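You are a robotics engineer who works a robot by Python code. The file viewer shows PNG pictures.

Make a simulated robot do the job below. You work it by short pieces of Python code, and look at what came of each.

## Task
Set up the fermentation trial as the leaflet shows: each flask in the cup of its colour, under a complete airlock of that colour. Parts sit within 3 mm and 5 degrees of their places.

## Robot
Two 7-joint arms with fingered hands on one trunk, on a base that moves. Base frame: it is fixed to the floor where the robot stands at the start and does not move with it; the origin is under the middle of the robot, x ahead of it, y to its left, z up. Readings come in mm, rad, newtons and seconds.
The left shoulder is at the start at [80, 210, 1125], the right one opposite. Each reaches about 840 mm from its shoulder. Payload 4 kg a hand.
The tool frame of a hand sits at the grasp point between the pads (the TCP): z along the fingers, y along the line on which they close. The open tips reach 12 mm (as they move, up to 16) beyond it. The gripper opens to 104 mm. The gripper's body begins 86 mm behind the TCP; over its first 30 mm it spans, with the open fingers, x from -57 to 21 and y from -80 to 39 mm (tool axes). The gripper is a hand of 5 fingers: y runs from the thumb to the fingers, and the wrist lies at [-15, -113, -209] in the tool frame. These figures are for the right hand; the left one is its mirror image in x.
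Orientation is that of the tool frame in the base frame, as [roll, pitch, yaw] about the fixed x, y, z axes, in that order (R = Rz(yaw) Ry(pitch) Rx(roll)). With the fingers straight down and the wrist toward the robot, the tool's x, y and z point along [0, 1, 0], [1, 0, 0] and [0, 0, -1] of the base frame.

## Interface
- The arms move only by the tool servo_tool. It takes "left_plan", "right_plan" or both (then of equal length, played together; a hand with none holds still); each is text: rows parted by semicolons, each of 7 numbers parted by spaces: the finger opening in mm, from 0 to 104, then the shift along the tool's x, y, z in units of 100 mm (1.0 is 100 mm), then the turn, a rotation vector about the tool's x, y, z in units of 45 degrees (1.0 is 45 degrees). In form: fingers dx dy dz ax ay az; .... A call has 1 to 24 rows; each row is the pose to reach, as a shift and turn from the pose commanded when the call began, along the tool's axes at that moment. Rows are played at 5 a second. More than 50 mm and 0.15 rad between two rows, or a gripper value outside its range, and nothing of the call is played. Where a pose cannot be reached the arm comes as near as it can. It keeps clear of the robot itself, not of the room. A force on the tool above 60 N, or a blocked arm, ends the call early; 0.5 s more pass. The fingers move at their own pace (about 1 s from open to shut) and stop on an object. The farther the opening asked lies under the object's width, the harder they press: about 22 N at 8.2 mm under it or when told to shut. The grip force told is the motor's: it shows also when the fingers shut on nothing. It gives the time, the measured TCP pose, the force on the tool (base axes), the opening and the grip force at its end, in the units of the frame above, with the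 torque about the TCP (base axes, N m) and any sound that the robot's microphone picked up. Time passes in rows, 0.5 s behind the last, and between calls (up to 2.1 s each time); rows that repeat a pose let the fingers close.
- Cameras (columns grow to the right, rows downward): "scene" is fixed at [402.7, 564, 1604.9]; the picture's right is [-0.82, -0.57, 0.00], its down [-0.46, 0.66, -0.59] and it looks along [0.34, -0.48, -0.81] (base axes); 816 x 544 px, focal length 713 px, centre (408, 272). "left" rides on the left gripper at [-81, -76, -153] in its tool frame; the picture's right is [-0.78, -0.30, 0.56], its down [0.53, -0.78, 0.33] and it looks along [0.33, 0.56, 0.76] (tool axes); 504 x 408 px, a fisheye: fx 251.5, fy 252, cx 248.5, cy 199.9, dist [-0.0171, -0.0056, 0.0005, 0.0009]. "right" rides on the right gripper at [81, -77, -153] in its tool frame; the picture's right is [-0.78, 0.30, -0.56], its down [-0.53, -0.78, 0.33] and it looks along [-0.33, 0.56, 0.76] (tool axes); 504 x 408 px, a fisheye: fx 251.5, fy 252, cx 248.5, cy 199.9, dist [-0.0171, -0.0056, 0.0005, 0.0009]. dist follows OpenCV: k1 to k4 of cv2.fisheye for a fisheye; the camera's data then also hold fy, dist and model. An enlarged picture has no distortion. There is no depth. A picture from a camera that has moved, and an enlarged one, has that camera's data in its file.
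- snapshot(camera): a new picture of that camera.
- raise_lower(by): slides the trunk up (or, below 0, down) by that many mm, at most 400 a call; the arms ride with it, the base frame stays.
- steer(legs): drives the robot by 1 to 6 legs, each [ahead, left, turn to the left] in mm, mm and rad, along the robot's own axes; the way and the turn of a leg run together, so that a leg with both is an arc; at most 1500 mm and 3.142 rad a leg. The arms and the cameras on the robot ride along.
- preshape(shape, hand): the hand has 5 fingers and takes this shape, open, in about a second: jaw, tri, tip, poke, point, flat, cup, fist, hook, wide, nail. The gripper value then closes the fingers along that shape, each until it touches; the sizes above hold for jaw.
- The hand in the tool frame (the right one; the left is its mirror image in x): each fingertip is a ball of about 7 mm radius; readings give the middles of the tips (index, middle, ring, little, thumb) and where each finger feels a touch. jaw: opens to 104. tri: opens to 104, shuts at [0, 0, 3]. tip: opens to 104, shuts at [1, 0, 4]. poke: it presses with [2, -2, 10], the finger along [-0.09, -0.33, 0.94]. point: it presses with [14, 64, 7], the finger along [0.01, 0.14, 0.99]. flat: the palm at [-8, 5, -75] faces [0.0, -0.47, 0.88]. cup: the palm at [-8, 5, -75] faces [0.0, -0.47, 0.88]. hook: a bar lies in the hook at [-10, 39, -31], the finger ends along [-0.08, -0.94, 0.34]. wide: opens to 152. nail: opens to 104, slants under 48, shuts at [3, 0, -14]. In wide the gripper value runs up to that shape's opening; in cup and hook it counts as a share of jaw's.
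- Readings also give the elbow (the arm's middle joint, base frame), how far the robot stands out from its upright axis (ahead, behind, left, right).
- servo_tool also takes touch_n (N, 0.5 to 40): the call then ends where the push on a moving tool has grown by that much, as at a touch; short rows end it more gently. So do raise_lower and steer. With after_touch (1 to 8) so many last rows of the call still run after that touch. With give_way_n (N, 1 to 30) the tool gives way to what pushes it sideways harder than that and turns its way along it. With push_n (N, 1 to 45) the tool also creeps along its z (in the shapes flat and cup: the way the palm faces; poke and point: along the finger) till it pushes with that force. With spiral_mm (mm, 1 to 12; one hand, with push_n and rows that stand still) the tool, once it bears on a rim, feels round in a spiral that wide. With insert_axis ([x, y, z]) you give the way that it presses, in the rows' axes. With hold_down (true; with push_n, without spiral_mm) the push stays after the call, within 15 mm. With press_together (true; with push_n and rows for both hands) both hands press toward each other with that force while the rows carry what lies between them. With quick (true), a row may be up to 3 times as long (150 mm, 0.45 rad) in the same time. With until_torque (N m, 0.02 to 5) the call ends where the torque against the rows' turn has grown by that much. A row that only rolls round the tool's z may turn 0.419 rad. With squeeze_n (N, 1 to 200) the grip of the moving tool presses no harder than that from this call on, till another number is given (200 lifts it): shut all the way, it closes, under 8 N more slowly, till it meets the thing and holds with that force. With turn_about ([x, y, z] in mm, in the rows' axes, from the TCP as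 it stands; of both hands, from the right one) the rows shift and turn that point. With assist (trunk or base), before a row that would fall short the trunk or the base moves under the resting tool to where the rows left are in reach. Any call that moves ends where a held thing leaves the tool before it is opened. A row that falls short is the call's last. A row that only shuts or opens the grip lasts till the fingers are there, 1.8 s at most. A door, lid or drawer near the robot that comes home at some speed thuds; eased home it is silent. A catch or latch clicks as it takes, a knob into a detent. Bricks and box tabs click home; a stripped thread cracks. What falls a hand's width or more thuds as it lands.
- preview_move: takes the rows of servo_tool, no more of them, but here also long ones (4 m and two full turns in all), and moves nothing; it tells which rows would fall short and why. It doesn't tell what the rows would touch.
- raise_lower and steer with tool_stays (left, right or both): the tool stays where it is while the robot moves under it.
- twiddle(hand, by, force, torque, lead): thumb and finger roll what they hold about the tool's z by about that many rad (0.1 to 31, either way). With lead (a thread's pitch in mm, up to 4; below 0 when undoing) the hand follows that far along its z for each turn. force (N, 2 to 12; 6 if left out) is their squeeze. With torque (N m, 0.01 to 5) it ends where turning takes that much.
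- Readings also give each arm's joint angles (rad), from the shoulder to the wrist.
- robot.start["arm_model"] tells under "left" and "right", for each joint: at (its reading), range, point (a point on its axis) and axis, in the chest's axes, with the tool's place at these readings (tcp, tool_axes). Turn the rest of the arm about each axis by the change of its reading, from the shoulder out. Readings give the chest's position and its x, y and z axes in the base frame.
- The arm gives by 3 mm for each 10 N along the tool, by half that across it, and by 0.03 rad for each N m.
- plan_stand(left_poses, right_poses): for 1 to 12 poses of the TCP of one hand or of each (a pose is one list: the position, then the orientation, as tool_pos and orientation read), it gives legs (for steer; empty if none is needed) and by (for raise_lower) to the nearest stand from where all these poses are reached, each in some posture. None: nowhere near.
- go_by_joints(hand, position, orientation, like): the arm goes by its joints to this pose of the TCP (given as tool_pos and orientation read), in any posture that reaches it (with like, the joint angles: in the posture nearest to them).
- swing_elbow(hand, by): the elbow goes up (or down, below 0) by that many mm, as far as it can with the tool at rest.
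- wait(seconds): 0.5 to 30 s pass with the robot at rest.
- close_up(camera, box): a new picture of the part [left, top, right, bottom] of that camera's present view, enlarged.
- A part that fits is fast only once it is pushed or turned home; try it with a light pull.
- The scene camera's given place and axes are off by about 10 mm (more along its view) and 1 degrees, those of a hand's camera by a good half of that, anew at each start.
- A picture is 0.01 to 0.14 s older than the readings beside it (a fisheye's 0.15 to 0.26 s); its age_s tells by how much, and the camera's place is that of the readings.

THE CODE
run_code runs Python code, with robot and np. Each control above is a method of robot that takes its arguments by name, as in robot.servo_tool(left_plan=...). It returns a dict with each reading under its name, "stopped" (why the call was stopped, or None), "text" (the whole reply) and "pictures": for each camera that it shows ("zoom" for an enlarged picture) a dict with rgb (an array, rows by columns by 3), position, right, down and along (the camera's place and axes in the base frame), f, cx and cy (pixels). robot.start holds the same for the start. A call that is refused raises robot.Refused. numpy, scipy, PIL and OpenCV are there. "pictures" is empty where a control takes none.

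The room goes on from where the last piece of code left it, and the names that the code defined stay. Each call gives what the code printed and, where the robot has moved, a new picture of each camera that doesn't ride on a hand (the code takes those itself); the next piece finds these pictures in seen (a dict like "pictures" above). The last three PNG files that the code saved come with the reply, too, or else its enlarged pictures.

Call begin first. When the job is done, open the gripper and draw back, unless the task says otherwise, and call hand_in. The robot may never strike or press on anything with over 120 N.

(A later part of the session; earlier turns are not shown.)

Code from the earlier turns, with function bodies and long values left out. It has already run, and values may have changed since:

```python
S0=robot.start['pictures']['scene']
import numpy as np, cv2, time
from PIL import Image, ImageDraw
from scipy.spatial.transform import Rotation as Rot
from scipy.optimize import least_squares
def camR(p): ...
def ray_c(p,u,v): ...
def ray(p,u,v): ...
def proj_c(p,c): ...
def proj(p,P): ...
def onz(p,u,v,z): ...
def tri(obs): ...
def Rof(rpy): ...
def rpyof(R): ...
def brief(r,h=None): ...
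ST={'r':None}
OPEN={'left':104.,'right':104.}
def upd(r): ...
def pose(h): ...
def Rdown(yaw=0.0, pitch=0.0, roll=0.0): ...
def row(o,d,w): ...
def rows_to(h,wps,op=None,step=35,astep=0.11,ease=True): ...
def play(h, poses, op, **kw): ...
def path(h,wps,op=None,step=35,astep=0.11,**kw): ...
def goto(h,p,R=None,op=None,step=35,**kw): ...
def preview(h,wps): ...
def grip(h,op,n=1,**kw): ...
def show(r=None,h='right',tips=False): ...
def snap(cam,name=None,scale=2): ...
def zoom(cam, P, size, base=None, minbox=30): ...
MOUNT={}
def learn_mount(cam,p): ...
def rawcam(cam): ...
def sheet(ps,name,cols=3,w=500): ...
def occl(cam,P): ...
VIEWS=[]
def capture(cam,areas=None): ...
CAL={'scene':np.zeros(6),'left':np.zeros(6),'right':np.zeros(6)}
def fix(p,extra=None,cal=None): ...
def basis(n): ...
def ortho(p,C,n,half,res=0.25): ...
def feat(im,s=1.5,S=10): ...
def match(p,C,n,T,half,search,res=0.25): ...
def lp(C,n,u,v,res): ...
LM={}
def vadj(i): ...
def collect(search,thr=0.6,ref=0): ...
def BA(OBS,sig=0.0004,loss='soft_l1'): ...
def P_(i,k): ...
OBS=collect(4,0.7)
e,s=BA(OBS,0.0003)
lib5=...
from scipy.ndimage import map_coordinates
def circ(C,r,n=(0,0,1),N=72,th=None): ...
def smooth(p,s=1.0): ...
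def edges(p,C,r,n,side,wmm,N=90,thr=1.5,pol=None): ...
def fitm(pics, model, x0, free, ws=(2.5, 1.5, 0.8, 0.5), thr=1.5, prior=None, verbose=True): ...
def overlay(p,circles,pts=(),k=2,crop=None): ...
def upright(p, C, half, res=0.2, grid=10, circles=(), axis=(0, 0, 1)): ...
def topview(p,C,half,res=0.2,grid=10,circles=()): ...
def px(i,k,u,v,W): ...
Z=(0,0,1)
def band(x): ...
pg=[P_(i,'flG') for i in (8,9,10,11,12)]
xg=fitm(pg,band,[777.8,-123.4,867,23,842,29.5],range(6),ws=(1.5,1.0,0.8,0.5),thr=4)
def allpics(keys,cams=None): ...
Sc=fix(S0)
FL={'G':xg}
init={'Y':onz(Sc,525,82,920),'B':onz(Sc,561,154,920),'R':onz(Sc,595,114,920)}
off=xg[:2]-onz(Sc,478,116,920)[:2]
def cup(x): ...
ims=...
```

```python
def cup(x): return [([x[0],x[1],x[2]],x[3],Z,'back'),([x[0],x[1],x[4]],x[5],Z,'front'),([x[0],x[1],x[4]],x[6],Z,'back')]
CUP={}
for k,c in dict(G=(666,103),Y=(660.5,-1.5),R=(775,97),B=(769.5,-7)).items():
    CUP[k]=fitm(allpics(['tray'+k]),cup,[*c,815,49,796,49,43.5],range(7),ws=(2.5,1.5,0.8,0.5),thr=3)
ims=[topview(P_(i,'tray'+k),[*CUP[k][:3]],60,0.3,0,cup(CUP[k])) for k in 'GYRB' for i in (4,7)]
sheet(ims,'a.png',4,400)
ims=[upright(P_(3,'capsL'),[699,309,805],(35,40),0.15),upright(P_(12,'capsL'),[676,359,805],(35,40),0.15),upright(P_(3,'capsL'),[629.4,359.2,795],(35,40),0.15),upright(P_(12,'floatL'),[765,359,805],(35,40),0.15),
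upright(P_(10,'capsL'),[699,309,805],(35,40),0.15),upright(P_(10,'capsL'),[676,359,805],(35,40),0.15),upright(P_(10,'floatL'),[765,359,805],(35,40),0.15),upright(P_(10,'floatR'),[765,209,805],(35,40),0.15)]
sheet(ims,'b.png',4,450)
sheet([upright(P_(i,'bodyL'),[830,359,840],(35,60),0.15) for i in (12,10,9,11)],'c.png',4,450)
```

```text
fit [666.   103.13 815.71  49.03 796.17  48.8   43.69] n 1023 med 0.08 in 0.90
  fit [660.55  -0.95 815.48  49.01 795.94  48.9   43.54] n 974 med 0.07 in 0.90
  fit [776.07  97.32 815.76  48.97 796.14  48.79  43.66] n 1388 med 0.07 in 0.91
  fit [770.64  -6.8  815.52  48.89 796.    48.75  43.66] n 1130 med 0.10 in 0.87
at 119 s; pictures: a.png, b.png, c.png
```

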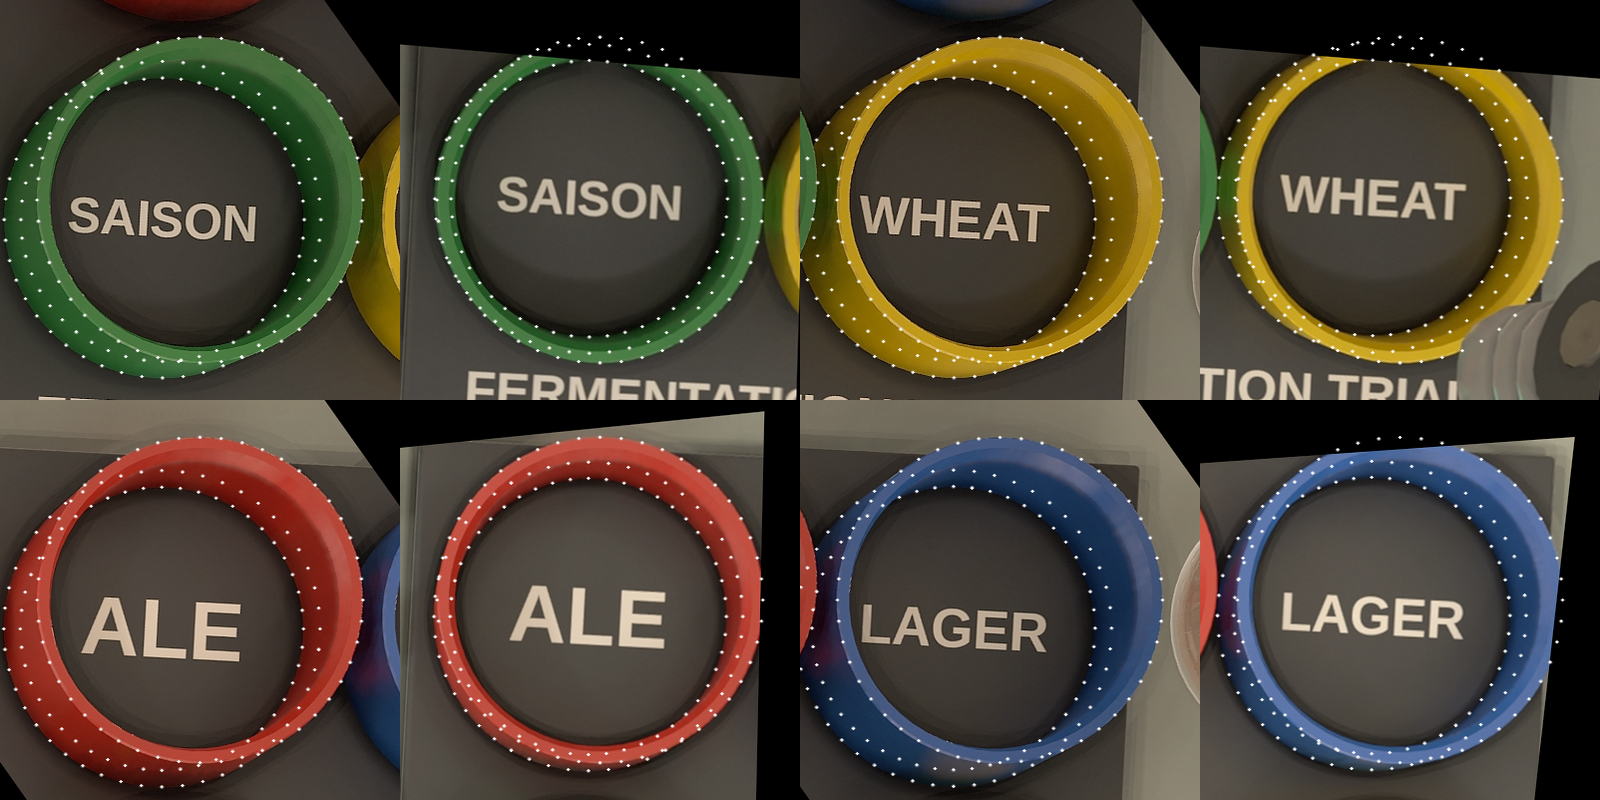

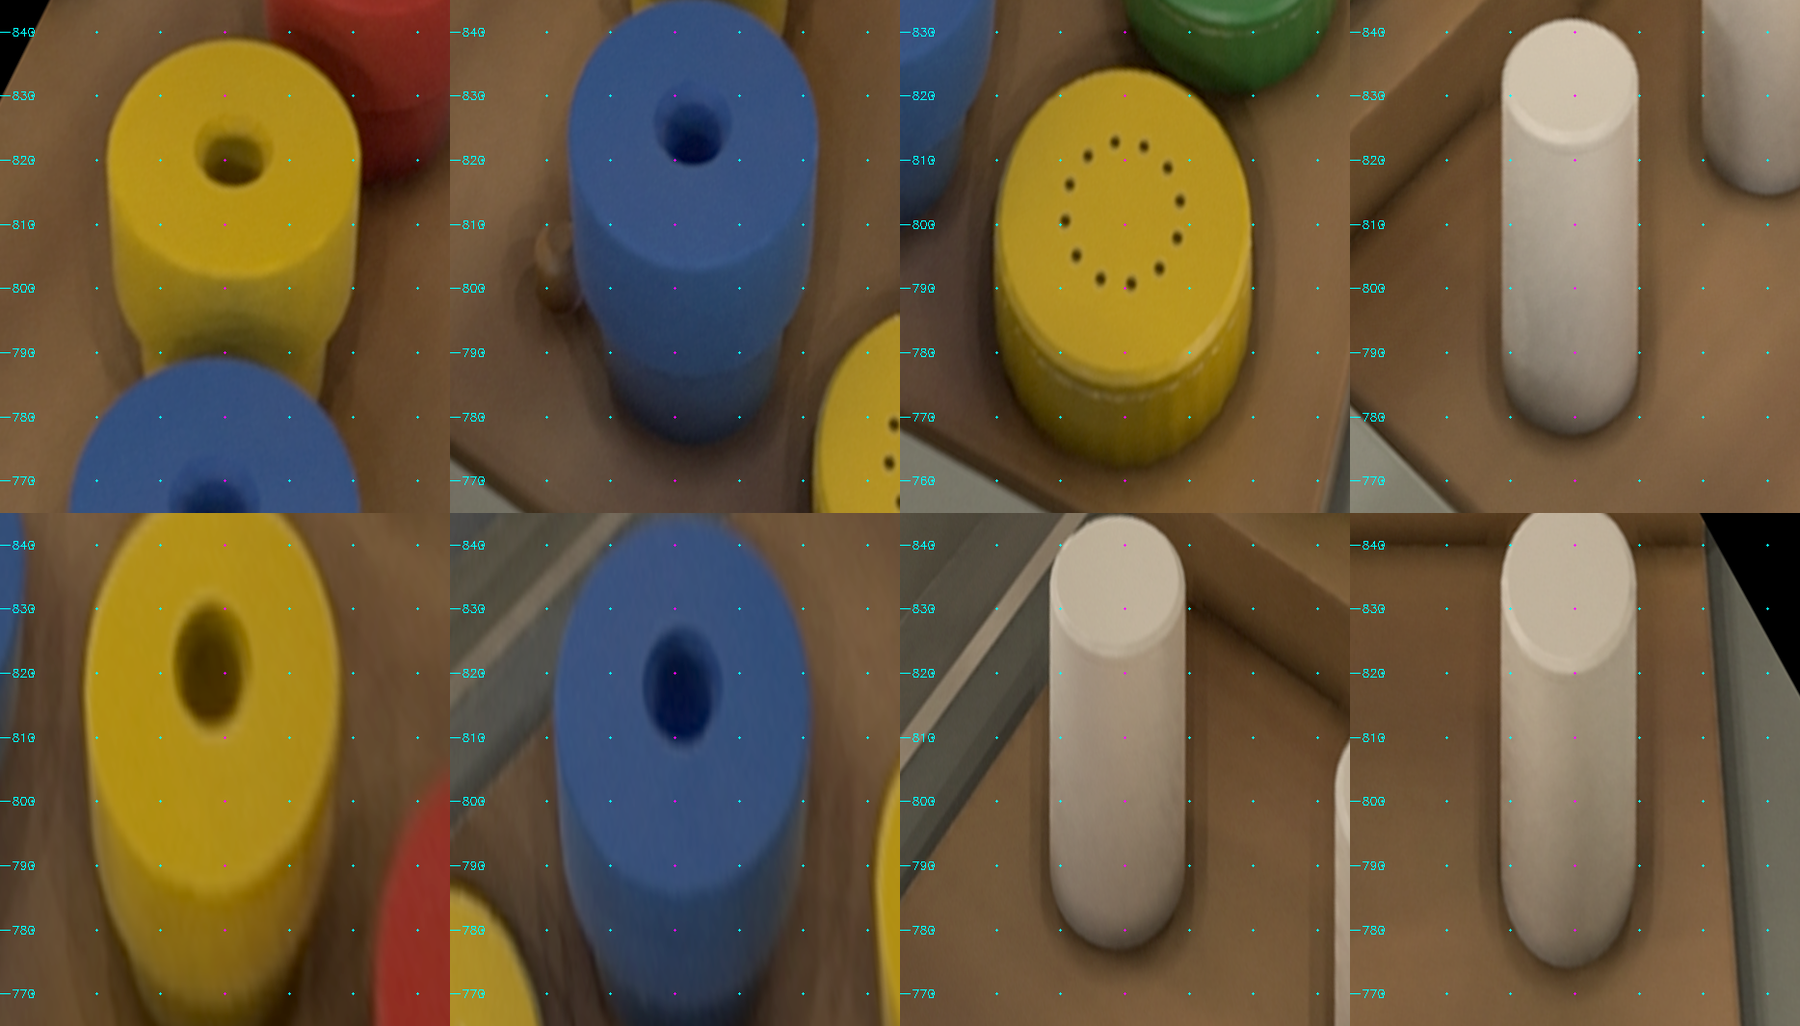

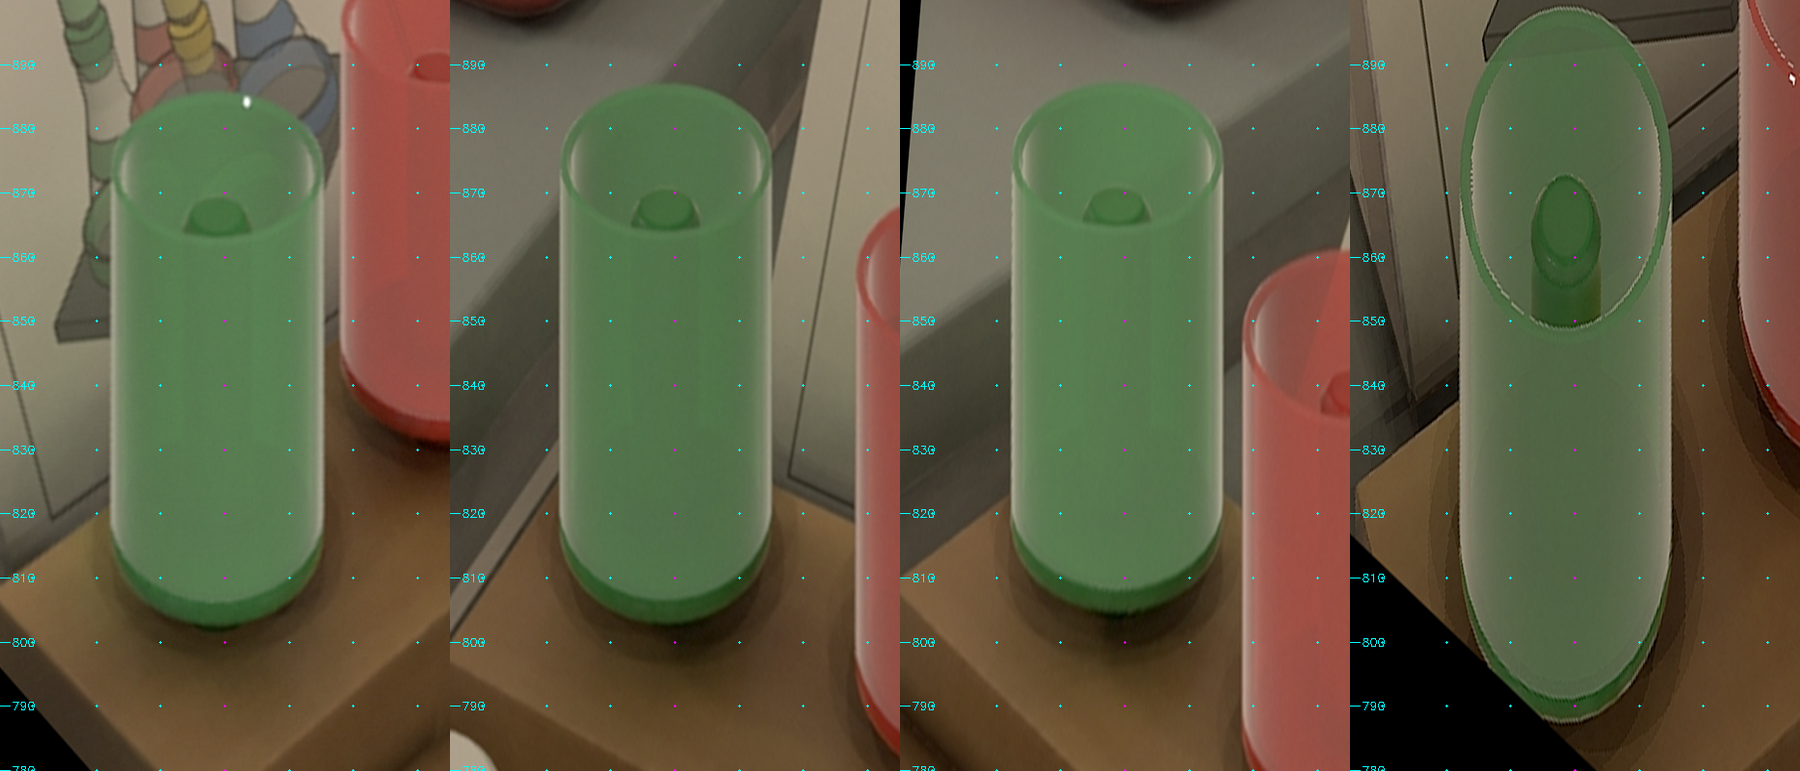

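```python
def topc(x): return [([x[0],x[1],x[2]],x[3],(x[4],x[5],1),'back'),([x[0],x[1],x[2]],x[3],(x[4],x[5],1),'front')]
BU={};FLO={};BO={};CAP={}
for k,c in dict(B=(676.5,358),Y=(698,309.5),R=(698,259.5),G=(698.5,209.5)).items():
    BU[k]=fitm(allpics(['capsL' if c[1]>290 else 'capsR']),topc,[*c,820,19.7,0,0],range(6),ws=(2.5,1.5,0.8,0.5),thr=2,prior=[.01]*4+[1,1])
    print('bung',k,np.round(BU[k],3).tolist())
def flo(x): return [([x[0],x[1],x[2]],x[3],Z,'back'),([x[0],x[1],x[4]],x[5],Z,'front')]
for k,c in enumerate([(764,360),(764.5,310),(765,260),(765,210)]):
    FLO[k]=fitm(allpics(['floatL' if c[1]>290 else 'floatR']),flo,[*c,831,10.3,788,10.5],range(6),ws=(2.5,1.5,0.8,0.5),thr=2)
def bod(x): return [([x[0],x[1],x[2]],x[3],Z,'back'),([x[0],x[1],x[4]],x[5],Z,'front')]
for k,c in dict(G=(831,360.5),R=(831.5,310.5),Y=(832,260.5),B=(832,210.5)).items():
    BO[k]=fitm(allpics(['bodyL' if c[1]>290 else 'bodyR']),bod,[*c,874,16.5,817,16.5],range(6),ws=(2,1.2,0.8,0.5),thr=2)
for k in 'YGBR': CAP[k]=LM['cap'+k]['P'].copy(); print(k,CAP[k])
ims=[overlay(P_(i,'capsL'),topc(BU['B'])+topc(BU['Y'])) for i in (3,6)]+[overlay(P_(i,'floatL'),flo(FLO[0])+flo(FLO[1])) for i in (12,6)]+[overlay(P_(i,'bodyL'),bod(BO['G'])+bod(BO['R'])) for i in (12,6)]
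sheet(ims,'a.png',3,600)
```

```text
fit [674.71 355.56 822.8   19.5   -0.     0.  ] n 745 med 0.07 in 0.88
bung B [674.708, 355.56, 822.803, 19.496, -0.001, 0.003]
  fit [696.94 309.9  822.71  19.53  -0.     0.  ] n 726 med 0.05 in 0.90
bung Y [696.944, 309.897, 822.711, 19.529, -0.0, 0.004]
  fit [697.23 259.82 822.59  19.52  -0.     0.01] n 831 med 0.08 in 0.87
bung R [697.228, 259.819, 822.591, 19.522, -0.002, 0.009]
  fit [697.5  209.78 822.62  19.5   -0.     0.  ] n 807 med 0.10 in 0.86
bung G [697.496, 209.776, 822.618, 19.502, -0.004, 0.004]
  fit [764.77 360.3  833.44  10.48 789.88  10.39] n 416 med 0.05 in 0.99
  fit [765.08 310.23 833.42  10.47 789.7   10.32] n 412 med 0.07 in 0.98
  fit [765.4  260.18 833.36  10.45 789.68  10.37] n 579 med 0.06 in 0.98
  fit [765.68 210.13 833.32  10.48 789.56  10.33] n 579 med 0.07 in 0.95
  fit [829.92 360.6  875.03  16.52 816.87  15.19] n 458 med 0.11 in 0.72
  fit [830.18 310.53 875.03  16.48 818.27  16.53] n 491 med 0.08 in 0.87
  fit [830.43 260.52 875.05  16.42 818.22  16.42] n 579 med 0.06 in 0.94
  fit [830.74 210.4  875.    16.46 818.17  16.45] n 570 med 0.09 in 0.86
Y [629.25 359.36 802.29]
G [629.57 309.32 802.23]
B [629.97 259.29 802.11]
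R [630.36 209.21 802.07]
at 119 s; pictures: a.png
```

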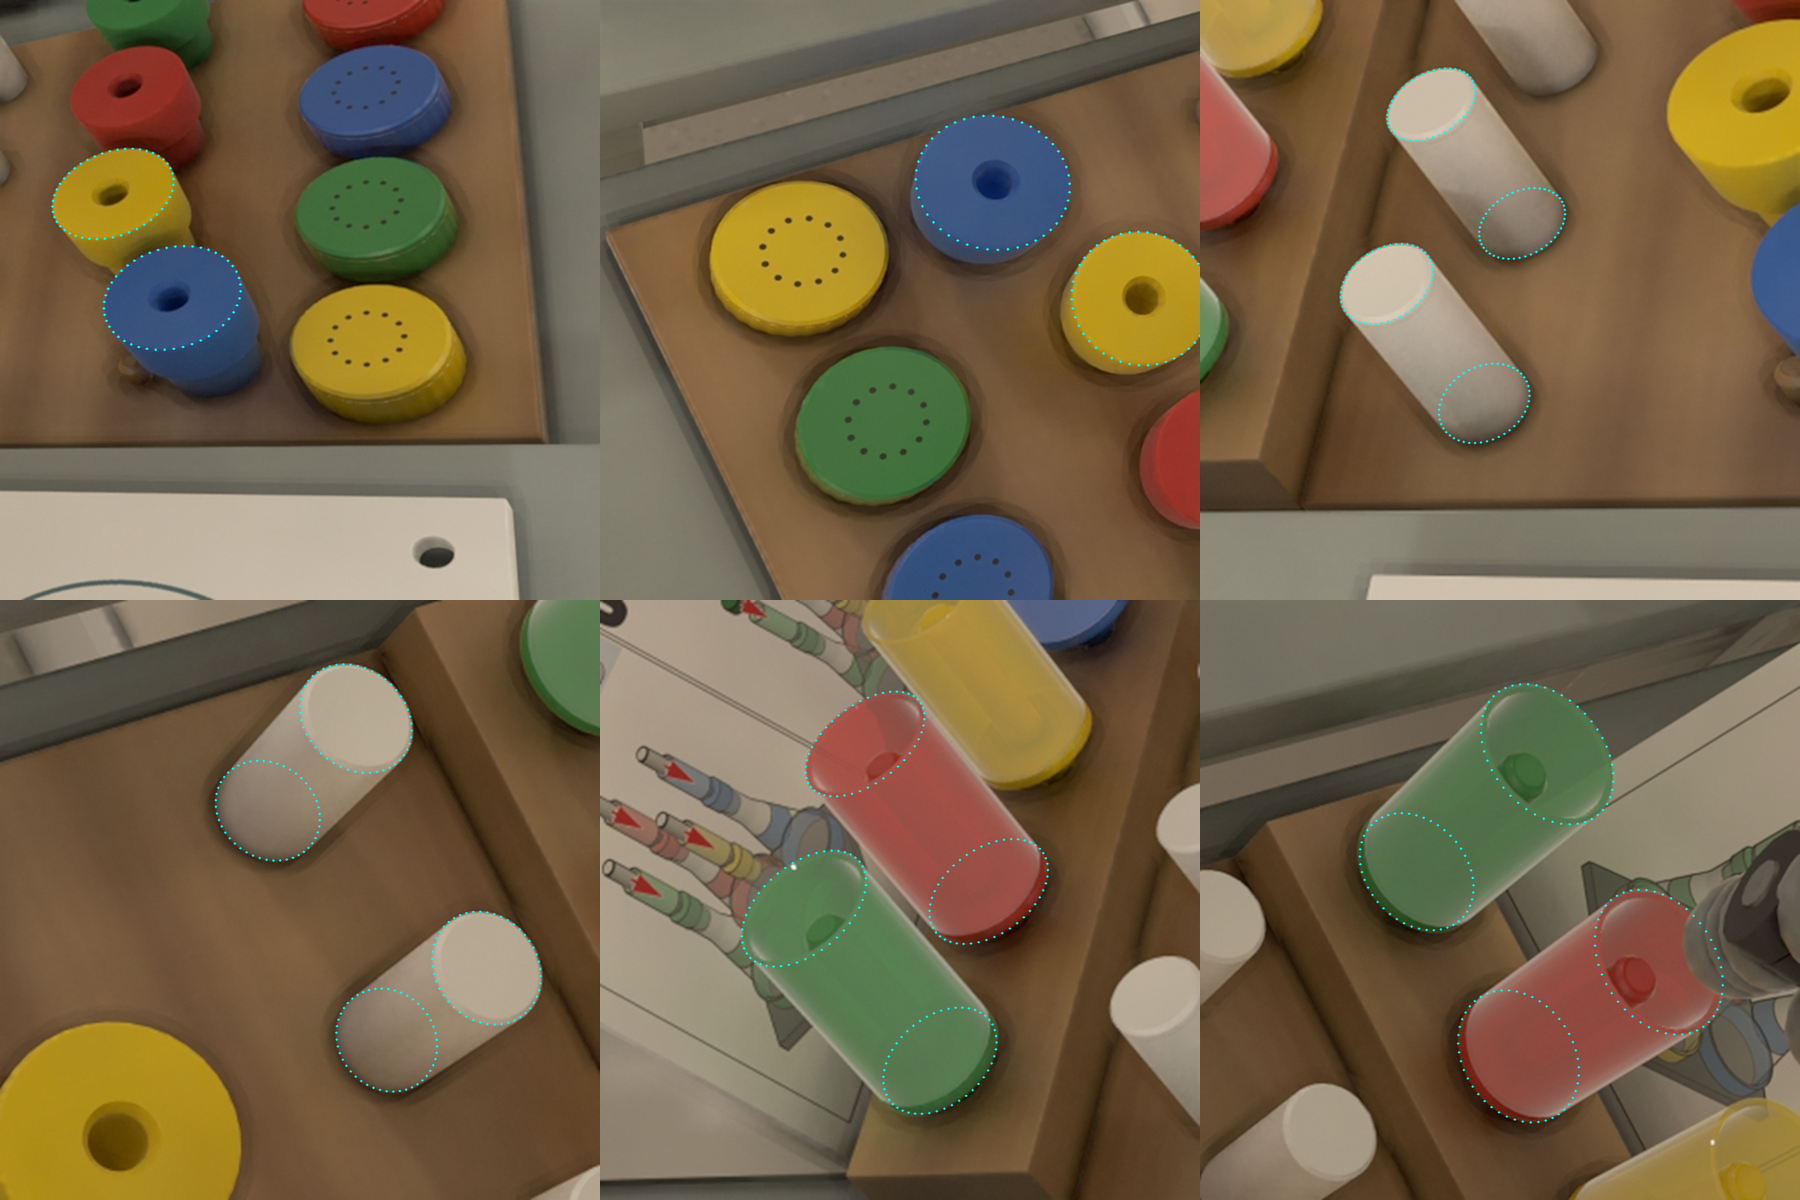

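```python
r=upd(robot.steer(legs=[[15,130,0]],tool_stays='left')); print(r['text'])
print(preview('right',[([778,-123,1080],Rdown(-15)),([778,-123,905],Rdown(-15)),([761,-226,1080],Rdown(-20)),([761,-226,905],Rdown(-20)),([648,-224,1080],Rdown(-20)),([648,-224,905],Rdown(-20)),([776,97,1090],Rdown(0)),([776,97,925],Rdown(0)),([830,360,870],Rdown(10)),([630,360,800],Rdown(10)),([630,210,800],Rdown(10))]))
```

```text
t: 124.5
left_tool_pos: [659.4, 558.4, 1079.6]
left_orientation: [2.619, 0.001, 0.522]
left_contact_force: [0.0, 0.3, 0.5]
left_wrist_torque: [-0.01, 0.0, 0.01]
left_opening: 103.7
left_gripper_force: 0.1
left_shape: jaw
left_fingertips: [[-5.8, 57.8, 3.0], [10.9, 59.2, 4.3], [28.0, 59.4, 0.2], [42.7, 57.3, -20.3], [-0.7, -59.3, 1.7]]
left_joint angles: [1.152, 0.588, -0.768, 1.796, 1.539, -1.539, -0.883]
left_elbow: [336.3, 705.3, 1019.0]
right_tool_pos: [634.7, 300.7, 1180.7]
right_orientation: [2.967, 0.003, 1.743]
right_contact_force: [0.2, 0.0, 1.0]
right_wrist_torque: [-0.02, -0.01, 0.01]
right_opening: 97.7
right_gripper_force: 0.0
right_shape: tri
right_fingertips: [[9.1, 59.1, 3.1], [-9.6, 59.2, 3.5], [-24.9, -7.0, -55.9], [-36.0, -8.1, -62.0], [0.1, -58.8, 1.4]]
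right_joint angles: [0.353, 1.309, -0.963, 2.143, 0.738, -1.997, 1.061]
right_elbow: [551.9, 27.7, 1187.6]
trunk travel left (down, up): [-651.0, 189.0]
robot x, y, heading: [202.2, 353.1, 0.004]
stands out: [522.0, 270.0, 444.0, 396.0]
chest position: [208.6, 351.0, 1275.2]
chest axes: [[1.0, 0.0013, -0.0024], [-0.0013, 1.0, -0.0004], [0.0024, 0.0004, 1.0]]
every row is in reach
right fingertips at the last pose, as now bent (base frame): [[686.0, 230.0, 797.0], [690.0, 212.0, 796.0], [627.0, 185.0, 856.0], [628.0, 174.0, 862.0], [572.0, 200.0, 798.0]]
at 125 s; pictures: scene
```

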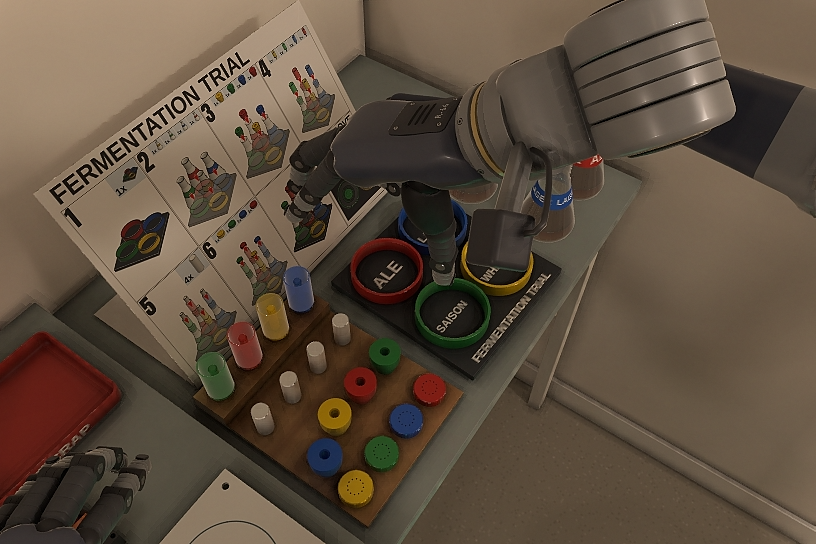

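```python
lib6=r'''
TEMP={}
def template(k):
    if k not in TEMP:
        l=LM[k]; p0=fix(VIEWS[0]['pics'][l['area']],vadj(0))
        T=feat(ortho(p0,l['P'],l['n'],l['h']+8,l['res'])[0]); m=int(l['h']/l['res']); c=T.shape[0]//2; TEMP[k]=T[c-m:c+m+1,c-m:c+m+1].copy()
    return TEMP[k]
PAIRS={'left':[],'right':[]}
def addpair(p):
    tp,tR=p['tool']; PAIRS[p['cam']].append((tR.T@(np.array(p['position'])-tp),tR.T@camR(p)))
    c=p['cam']; MOUNT[c]=(np.mean([a for a,b in PAIRS[c]],0),Rot.from_matrix([b for a,b in PAIRS[c]]).mean().as_matrix(),MOUNT[c][2])
def toolof(p,adj=None):
    o=np.array(p['position'],float); R=camR(p)
    if adj is not None:
        c=CAL[p['cam']][:3]; Ra=Rot.from_rotvec(adj[3:]).as_matrix(); o=o+R@c+adj[:3]; R=Ra@R; o=o-R@c
    m,M,_=MOUNT[p['cam']]; tR=R@M.T; return o-tR@m,tR
def cam_from_tool(p,tp,tR):
    m,M,_=MOUNT[p['cam']]; q=dict(p); R=tR@M; q.update(position=tp+tR@m,right=R[:,0],down=R[:,1],along=R[:,2]); q.pop('adj',None); return fix(q)
def register(cam,keys,nmax=5,verbose=True):
    obs=[];p=None
    for k in keys:
        l=LM[k]
        if occl(cam,l['P']) or len(obs)>=nmax: continue
        z=zoom(cam,l['P'],l['h']*2+45)
        if z is None: continue
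        p=z; q=fix(z); Q,sc=match(q,l['P'],l['n'],template(k),l['h'],6,l['res'])
        if Q is not None and sc>0.75: obs.append((k,z,ray_c(z,*proj(q,Q))))
    if p is None: p=zoom(cam,pose(cam)[0],100) or dict(robot.snapshot(camera=cam)['pictures'][cam],cam=cam,tool=pose(cam))
    addpair(p)
    tp,tR=pose(cam)
    def res(a,raw=False):
        o=[]
        for k,z,d in obs:
            q=fix(z,a); v=camR(q).T@(LM[k]['P']-q['position']); D=np.linalg.norm(v); o.append((v-d*D)/(0.12 if not raw else 1))
        if raw: return np.linalg.norm(o,axis=1) if o else []
        t2,R2=toolof(p,a)
        o+= [a[:3]/0.6,a[3:]/0.0013,(t2-tp)/0.6,Rot.from_matrix(R2@tR.T).as_rotvec()/0.0013]
        return np.concatenate(o)
    a=least_squares(res,np.zeros(6),loss='soft_l1',x_scale=[1,1,1,.002,.002,.002]).x
    t2,R2=toolof(p,a)
    if verbose: print('  reg',cam,[o[0] for o in obs],'res',res(a,True),'tool',t2,'minus reading',t2-tp,'rot mrad',Rot.from_matrix(R2@tR.T).as_rotvec()*1000)
    REG[cam]=dict(adj=a,tool=(t2,R2),pos=np.array(p['position']),n=len(obs))
    return t2,R2
REG={}
def look(cam,P,size):
    z=zoom(cam,P,size)
    if z is None: return None
    if cam=='scene': return fix(z)
    g=REG.get(cam)
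    if g is not None and np.allclose(g['pos'],z['position'],atol=0.02): return fix(z,g['adj'])
    print('  (unregistered %s picture)'%cam); return fix(z)
'''
open('lib6.py','w').write(lib6); exec(lib6)
for V in VIEWS:
    if V['cam']!='scene': addpair(list(V['pics'].values())[0])
print(MOUNT['right'][0],MOUNT['left'][0])
RF=Rdown(-15)
r=path('right',[([700,100,1120],Rdown(0)),([*FL['G'][:2],1050],RF)],op=70); show()
r=goto('right',[*FL['G'][:2],960],RF,step=25); upd(robot.wait(seconds=0.5)); show(tips=True)
KR=['lab','lp4','lp3','lfin','LAGER','ALE','WHEAT','SAISON','TRIAL']
register('right',KR,6)
register('left',['lp1','lp3','lab','capY','capR','FERM','ALE'],7)
f=[*FL['G'][:2],900]
sheet([look('right',f,150),look('left',f,200),look('scene',f,200)],'a.png',3,600)
```

```text
[  82.18  -75.1  -152.92] [ -80.56  -76.19 -153.7 ]
t 131.4 right pos [776.4, -124.5, 1050.3] ori [-3.137, 0.005, 1.313] F [-0.1, 0.9, 0.4] T [0.0, -0.01, 0.06] open 68.9 grip 0.1 elb [378.5, -116.0, 1158.9] stop None
    ["right joints allow a turn about the tool's z of: [2.094, -1.396]"]
OFF by [ 2.26  3.87 -0.5 ] t: 132.9
left_tool_pos: [658.1, 557.8, 1082.0]
left_orientation: [2.618, 0.0, 0.523]
left_contact_force: [0.6, -0.3, -0.8]
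left_wrist_torque: [-0.01, 0.01, -0.05]
left_opening: 103.7
left_gripper_force: 0.1
left_shape: jaw
left_fingertips: [[-5.8, 57.8, 3.0], [10.9, 59.2, 4.3], [28.0, 59.4, 0.2], [4
t 133.4 right pos [780.0, -121.5, 960.3] ori [3.139, -0.007, 1.307] F [-0.4, -1.0, -0.4] T [-0.03, -0.01, -0.01] open 68.9 grip 0.0 elb [366.8, -98.4, 1116.5] stop None
    ['right_mean force: [0.05, -0.23, -0.16]']
   tips [[7.9, 41.4, 4.7], [-9.0, 41.8, 3.9], [-24.9, -7.0, -55.9], [-36.0, -8.1, -62.0], [-0.3, -41.6, 3.3]]
  reg right ['lab', 'lp4', 'lp3', 'lfin', 'LAGER', 'ALE'] res [0.11 0.03 0.1  0.04 0.07 0.05] tool [ 779.73 -121.67  958.9 ] minus reading [-0.27 -0.17 -1.4 ] rot mrad [-0.56  1.15 -1.23]
  reg left ['lp1', 'lp3', 'lab', 'capY', 'capR', 'FERM', 'ALE'] res [0.03 0.11 0.05 0.04 0.12 0.12 0.01] tool [ 659.33  557.97 1080.4 ] minus reading [ 1.13  0.17 -1.5 ] rot mrad [ 1.63 -0.19  0.07]
at 133 s; pictures: scene, a.png
```

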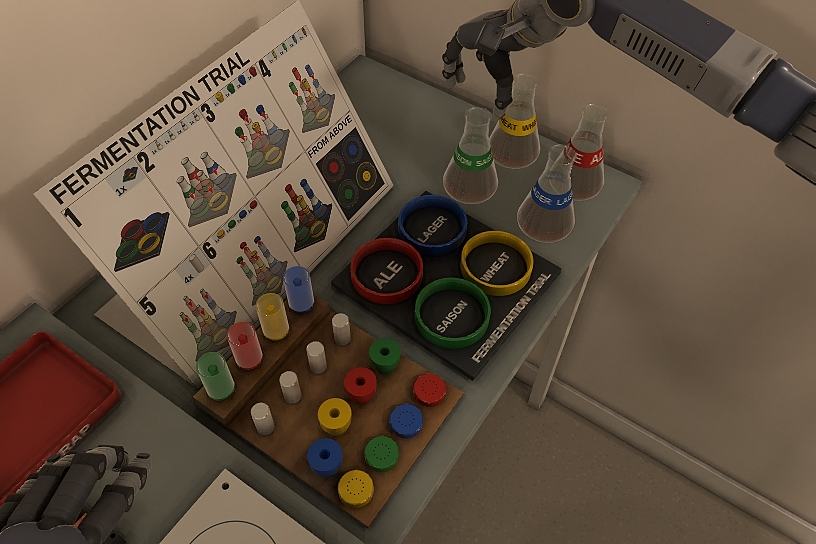

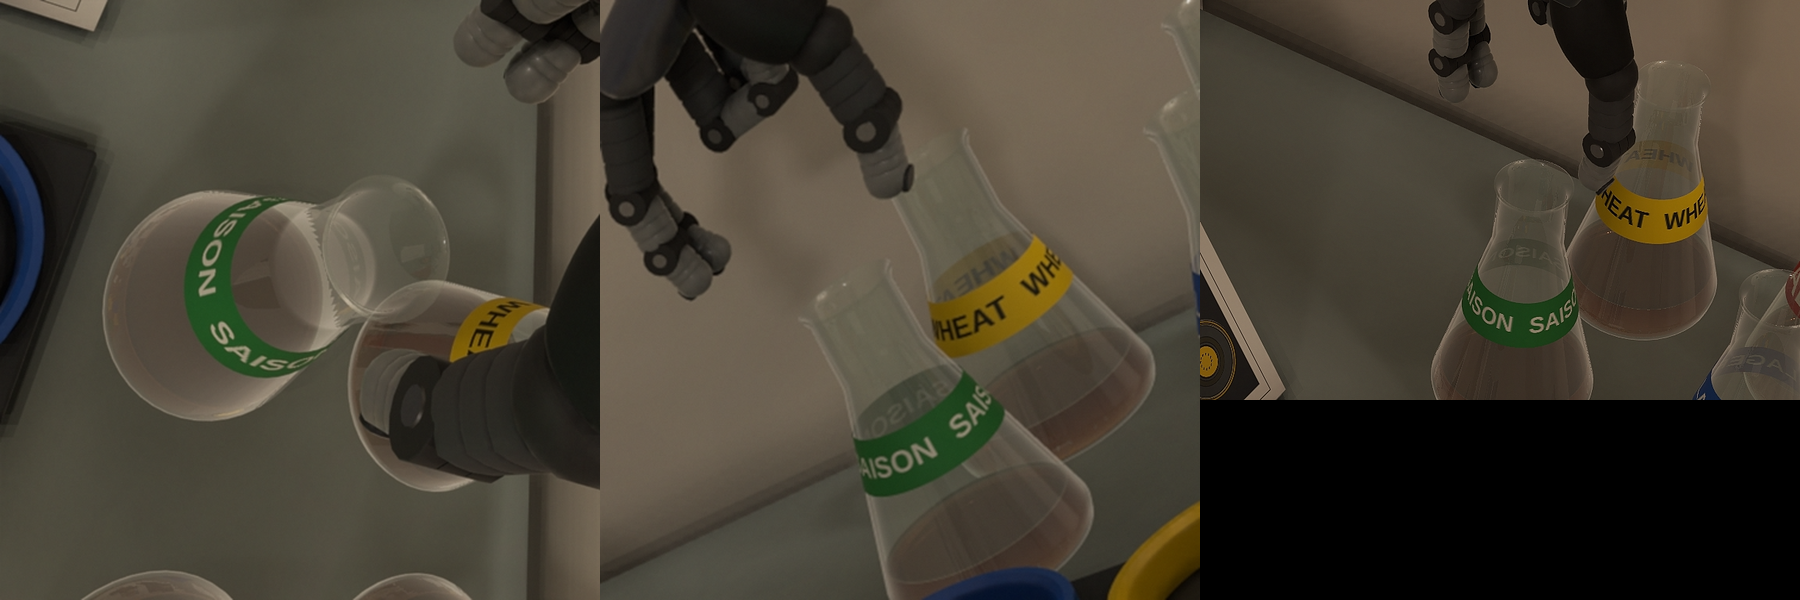

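```python
def err(h,p,R,cur=None):
    tp,tR=cur or pose(h); return tp-np.array(p),Rot.from_matrix(tR@R.T).as_rotvec()*1000
def nudge(h,dp,dw=(0,0,0),n=2,op=None,**kw):
    tp,tR=pose(h); op=OPEN[h] if op is None else op
    txt=';'.join([row(op,tR.T@np.array(dp,float),tR.T@np.array(dw,float))]*n)
    r=upd(robot.servo_tool(**{h+'_plan':txt},**kw)); OPEN[h]=op
    if r['stopped']: print('STOPPED',r['stopped'])
    return r
tgt=np.array([*FL['G'][:2],960])
for i in range(4):
    e,w=err('right',tgt,RF); print('err',e,w, ST['r']['right_elbow'], ST['r']['chest position'])
    nudge('right',-e,-w/1000)
    
e,w=err('right',tgt,RF); print('err',e,w)
for d in [(0,0,0),(0,0,0),(1,0,0),(1,0,0),(-1,0,0),(-1,0,0),(0,1,0),(0,1,0),(0,-1,0),(0,-1,0)]:
    nudge('right',d); t2,R2=register('right',KR,3,verbose=False); print(d,err('right',tgt,RF,(t2,R2)),err('right',tgt,RF)[0])
```

```text
err [2.26 1.87 0.3 ] [ 6.09 -4.32 -2.01] [366.8, -98.4, 1116.5] [208.1, 350.0, 1275.6]
err [ 0.46  0.47 -1.6 ] [ 4.15 -3.8  -2.  ] [364.7, -98.3, 1117.1] [208.5, 350.0, 1277.9]
err [0.36 0.27 0.8 ] [-8.14  0.55 -3.99] [365.2, -99.1, 1116.8] [208.6, 350.1, 1277.8]
err [-0.84 -0.53 -0.7 ] [-0.5   5.92  5.  ] [365.2, -99.1, 1116.8] [208.6, 350.0, 1277.8]
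err [-0.94 -0.43  0.8 ] [4.27 0.51 5.01]
(0, 0, 0) (array([-0.63, -0.13,  0.77]), array([3.8 , 0.19, 4.37])) [-0.94 -0.63  1.  ]
(0, 0, 0) (array([-0.63, -0.2 ,  0.64]), array([3.62, 0.28, 4.44])) [-0.94 -0.63  1.  ]
(1, 0, 0) (array([-0.41, -0.14,  0.44]), array([3.41, 0.54, 4.52])) [-0.44 -0.23  1.  ]
(1, 0, 0) (array([ 1.46,  0.02, -0.14]), array([4.13, 1.07, 5.1 ])) [1.96 1.17 0.8 ]
(-1, 0, 0) (array([ 1.58, -0.05,  0.08]), array([3.63, 0.08, 5.91])) [1.16 1.47 0.8 ]
(-1, 0, 0) (array([-0.06,  0.1 , -0.51]), array([ 4.33, -0.15,  5.45])) [-1.04 -0.43 -0.4 ]
(0, 1, 0) (array([ 0.11,  0.47, -0.48]), array([3.88, 0.17, 4.95])) [0.66 1.67 0.7 ]
(0, 1, 0) (array([-0.19,  1.38, -0.21]), array([3.39, 0.91, 5.06])) [-0.34  1.67  0.8 ]
(0, -1, 0) (array([-0.27,  2.36, -0.45]), array([ 4.52, -0.1 ,  5.8 ])) [-0.64  0.87  0.3 ]
(0, -1, 0) (array([ 0.17,  1.25, -0.28]), array([ 4.14, -0.36,  6.08])) [ 0.66 -0.53  0.  ]
at 141 s; pictures: scene, 279_zoom.png, 280_zoom.png, 281_zoom.png
```

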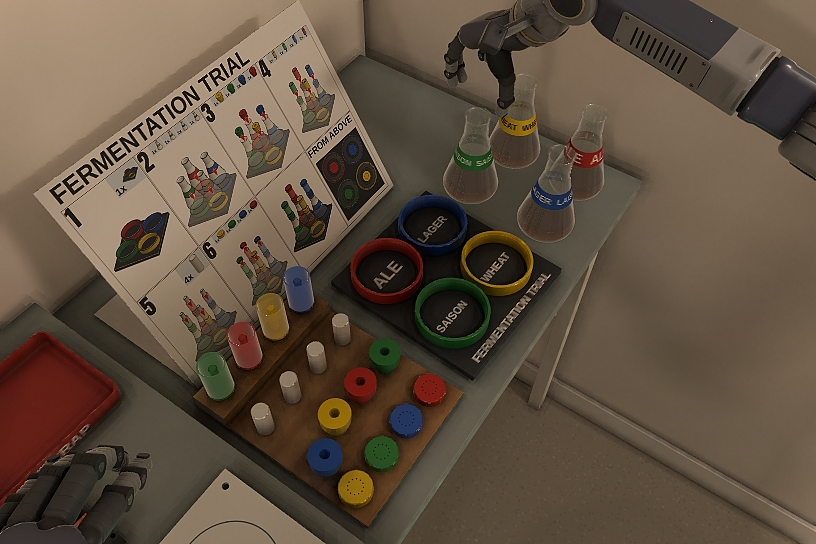

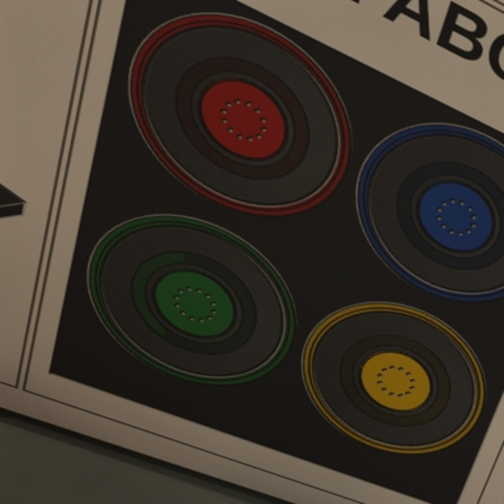

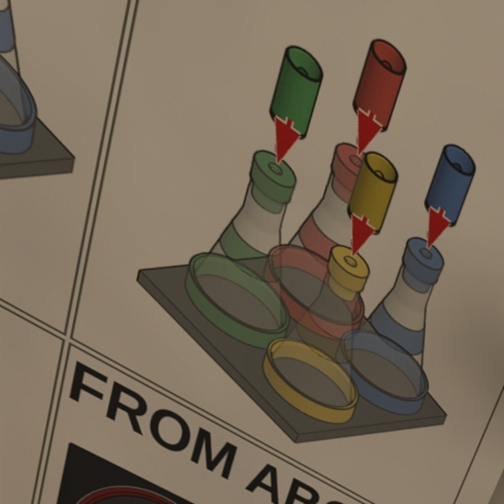

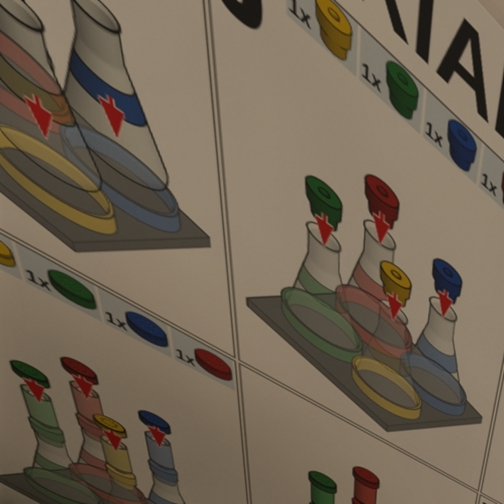

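```python
lib7=r'''
CMD={}
def resync(h): p,R=pose(h); CMD[h]=[p,R,1]
def _after(h,r,p,R,free):
    if r['stopped'] or not free: resync(h); return
    n=CMD[h][2]+1; a=max(1./n,0.2); mp,mR=pose(h); w=Rot.from_matrix(mR@R.T).as_rotvec()
    if np.linalg.norm(mp-p)>5 or np.linalg.norm(w)>0.03: print('OFF by',mp-p,w*1000,[l for l in r['text'].split('\n') if not l.startswith(('left_','right_','t:','trunk','robot x','stands','chest'))])
    CMD[h]=[p+a*(mp-p)*blend[0],Rot.from_rotvec(a*w*blend[0]).as_matrix()@R,n]
blend=[1.]
def interp(pa,Ra,wps,step,astep=0.10):
    out=[]
    for pb,Rb in wps:
        pb=np.array(pb,float); Rb=Ra if Rb is None else Rb
        w=Rot.from_matrix(Ra.T@Rb).as_rotvec()
        n=max(1,int(np.ceil(max(np.linalg.norm(pb-pa)/step,np.linalg.norm(w)/astep))))
        fs=np.concatenate([[0.3,0.7],np.ones(n-2),[0.7,0.3]]) if n>=2 else np.ones(1); fs=np.cumsum(fs)/fs.sum()
        out+=[(pa+(pb-pa)*f,Ra@Rot.from_rotvec(w*f).as_matrix()) for f in fs]; pa,Ra=pb,Rb
    return out
def path(h,wps,op=None,step=35,hold=1,**kw):
    op=OPEN[h] if op is None else op
    p0,R0=CMD[h][:2]; ps=interp(p0,R0,wps,step); ps+=[ps[-1]]*hold
    for i in range(0,len(ps),24):
        ch=ps[i:i+24]
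        txt=';'.join(row(op,R0.T@(p-p0),Rot.from_matrix(R0.T@R).as_rotvec()) for p,R in ch)
        r=upd(robot.servo_tool(**{h+'_plan':txt},**kw)); OPEN[h]=op
        if r['stopped']: print('STOPPED:',r['stopped']); break
        p0,R0=ch[-1]
    _after(h,r,*ps[-1],free=not any(k in kw for k in ('push_n','give_way_n'))); return r
def goto(h,p,R=None,op=None,step=35,**kw): return path(h,[(p,R)],op,step,**kw)
def rel(h,dp,dw=None,op=None,step=10,**kw):
    p,R=CMD[h][:2]; b=blend[0]; blend[0]=0.
    try: return path(h,[(p+np.array(dp,float),R if dw is None else Rot.from_rotvec(dw).as_matrix()@R)],op,step,**kw)
    finally: blend[0]=b
def trim(h,xy,cur=None,tol=0.6,k=0.8):
    tp=(cur or pose(h))[0]; e=np.array(xy,float)-tp[:len(xy)]
    if np.linalg.norm(e)>tol: rel(h,np.r_[e*k,[0]*(3-len(xy))])
    return e
def meanF(h='right',s=1.0):
    r=upd(robot.wait(seconds=s)); return np.array(r.get(h+'_mean force',r[h+'_contact_force']))
'''
open('lib7.py','w').write(lib7); exec(lib7); resync('left'); resync('right')
r=goto('right',[*FL['G'][:2],925],RF,step=12,touch_n=6); show()
r=goto('right',[*FL['G'][:2],906],RF,step=8,touch_n=6); show()
t2=register('right',KR,4)
print(trim('right',FL['G'][:2],t2)); show()
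print([k for k in ST['r']])
f=[*FL['G'][:2],900]
sheet([look('right',f,110),look('left',f,130),look('scene',f,130)],'a.png',3,600)
```

```text
t 142.8 right pos [776.1, -121.7, 926.2] ori [3.136, 0.001, 1.307] F [0.1, 0.6, 0.2] T [0.01, -0.04, 0.0] open 68.9 grip 0.0 elb [359.3, -91.7, 1100.7] stop None
    ["right joints allow a turn about the tool's z of: [1.92, -1.222]"]
t 144.2 right pos [778.8, -124.9, 905.6] ori [3.138, 0.001, 1.306] F [-0.3, 0.3, -0.7] T [0.01, 0.01, 0.03] open 68.9 grip 0.0 elb [361.6, -84.0, 1095.9] stop None
    ["right joints allow a turn about the tool's z of: [1.92, -1.222]"]
  reg right ['lab', 'lfin', 'LAGER', 'WHEAT'] res [0.07 0.06 0.15 0.12] tool [ 778.46 -124.26  906.36] minus reading [-0.34  0.64  0.76] rot mrad [0.22 0.6  0.16]
[-0.72  0.89]
t 144.7 right pos [777.1, -122.9, 906.5] ori [3.136, 0.001, 1.306] F [0.4, 0.5, 1.0] T [0.01, -0.02, 0.02] open 68.9 grip 0.1 elb [360.7, -86.2, 1093.4] stop None
    ["right joints allow a turn about the tool's z of: [1.92, -1.222]"]
['stopped', 'text', 't', 'left_tool_pos', 'left_orientation', 'left_contact_force', 'left_wrist_torque', 'left_opening', 'left_gripper_force', 'left_shape', 'left_fingertips', 'left_joint angles', 'left_elbow', 'right_tool_pos', 'right_orientation', 'right_contact_force', 'right_wrist_torque', 'right_opening', 'right_gripper_force', 'right_shape', 'right_fingertips', 'right_joint angles', 'right_elbow', "right joints allow a turn about the tool's z of", 'trunk travel left (down, up)', 'robot x, y, heading', 'stands out', 'chest position', 'chest axes', 'pictures']
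  (unregistered right picture)
  (unregistered left picture)
at 145 s; pictures: scene, a.png
```

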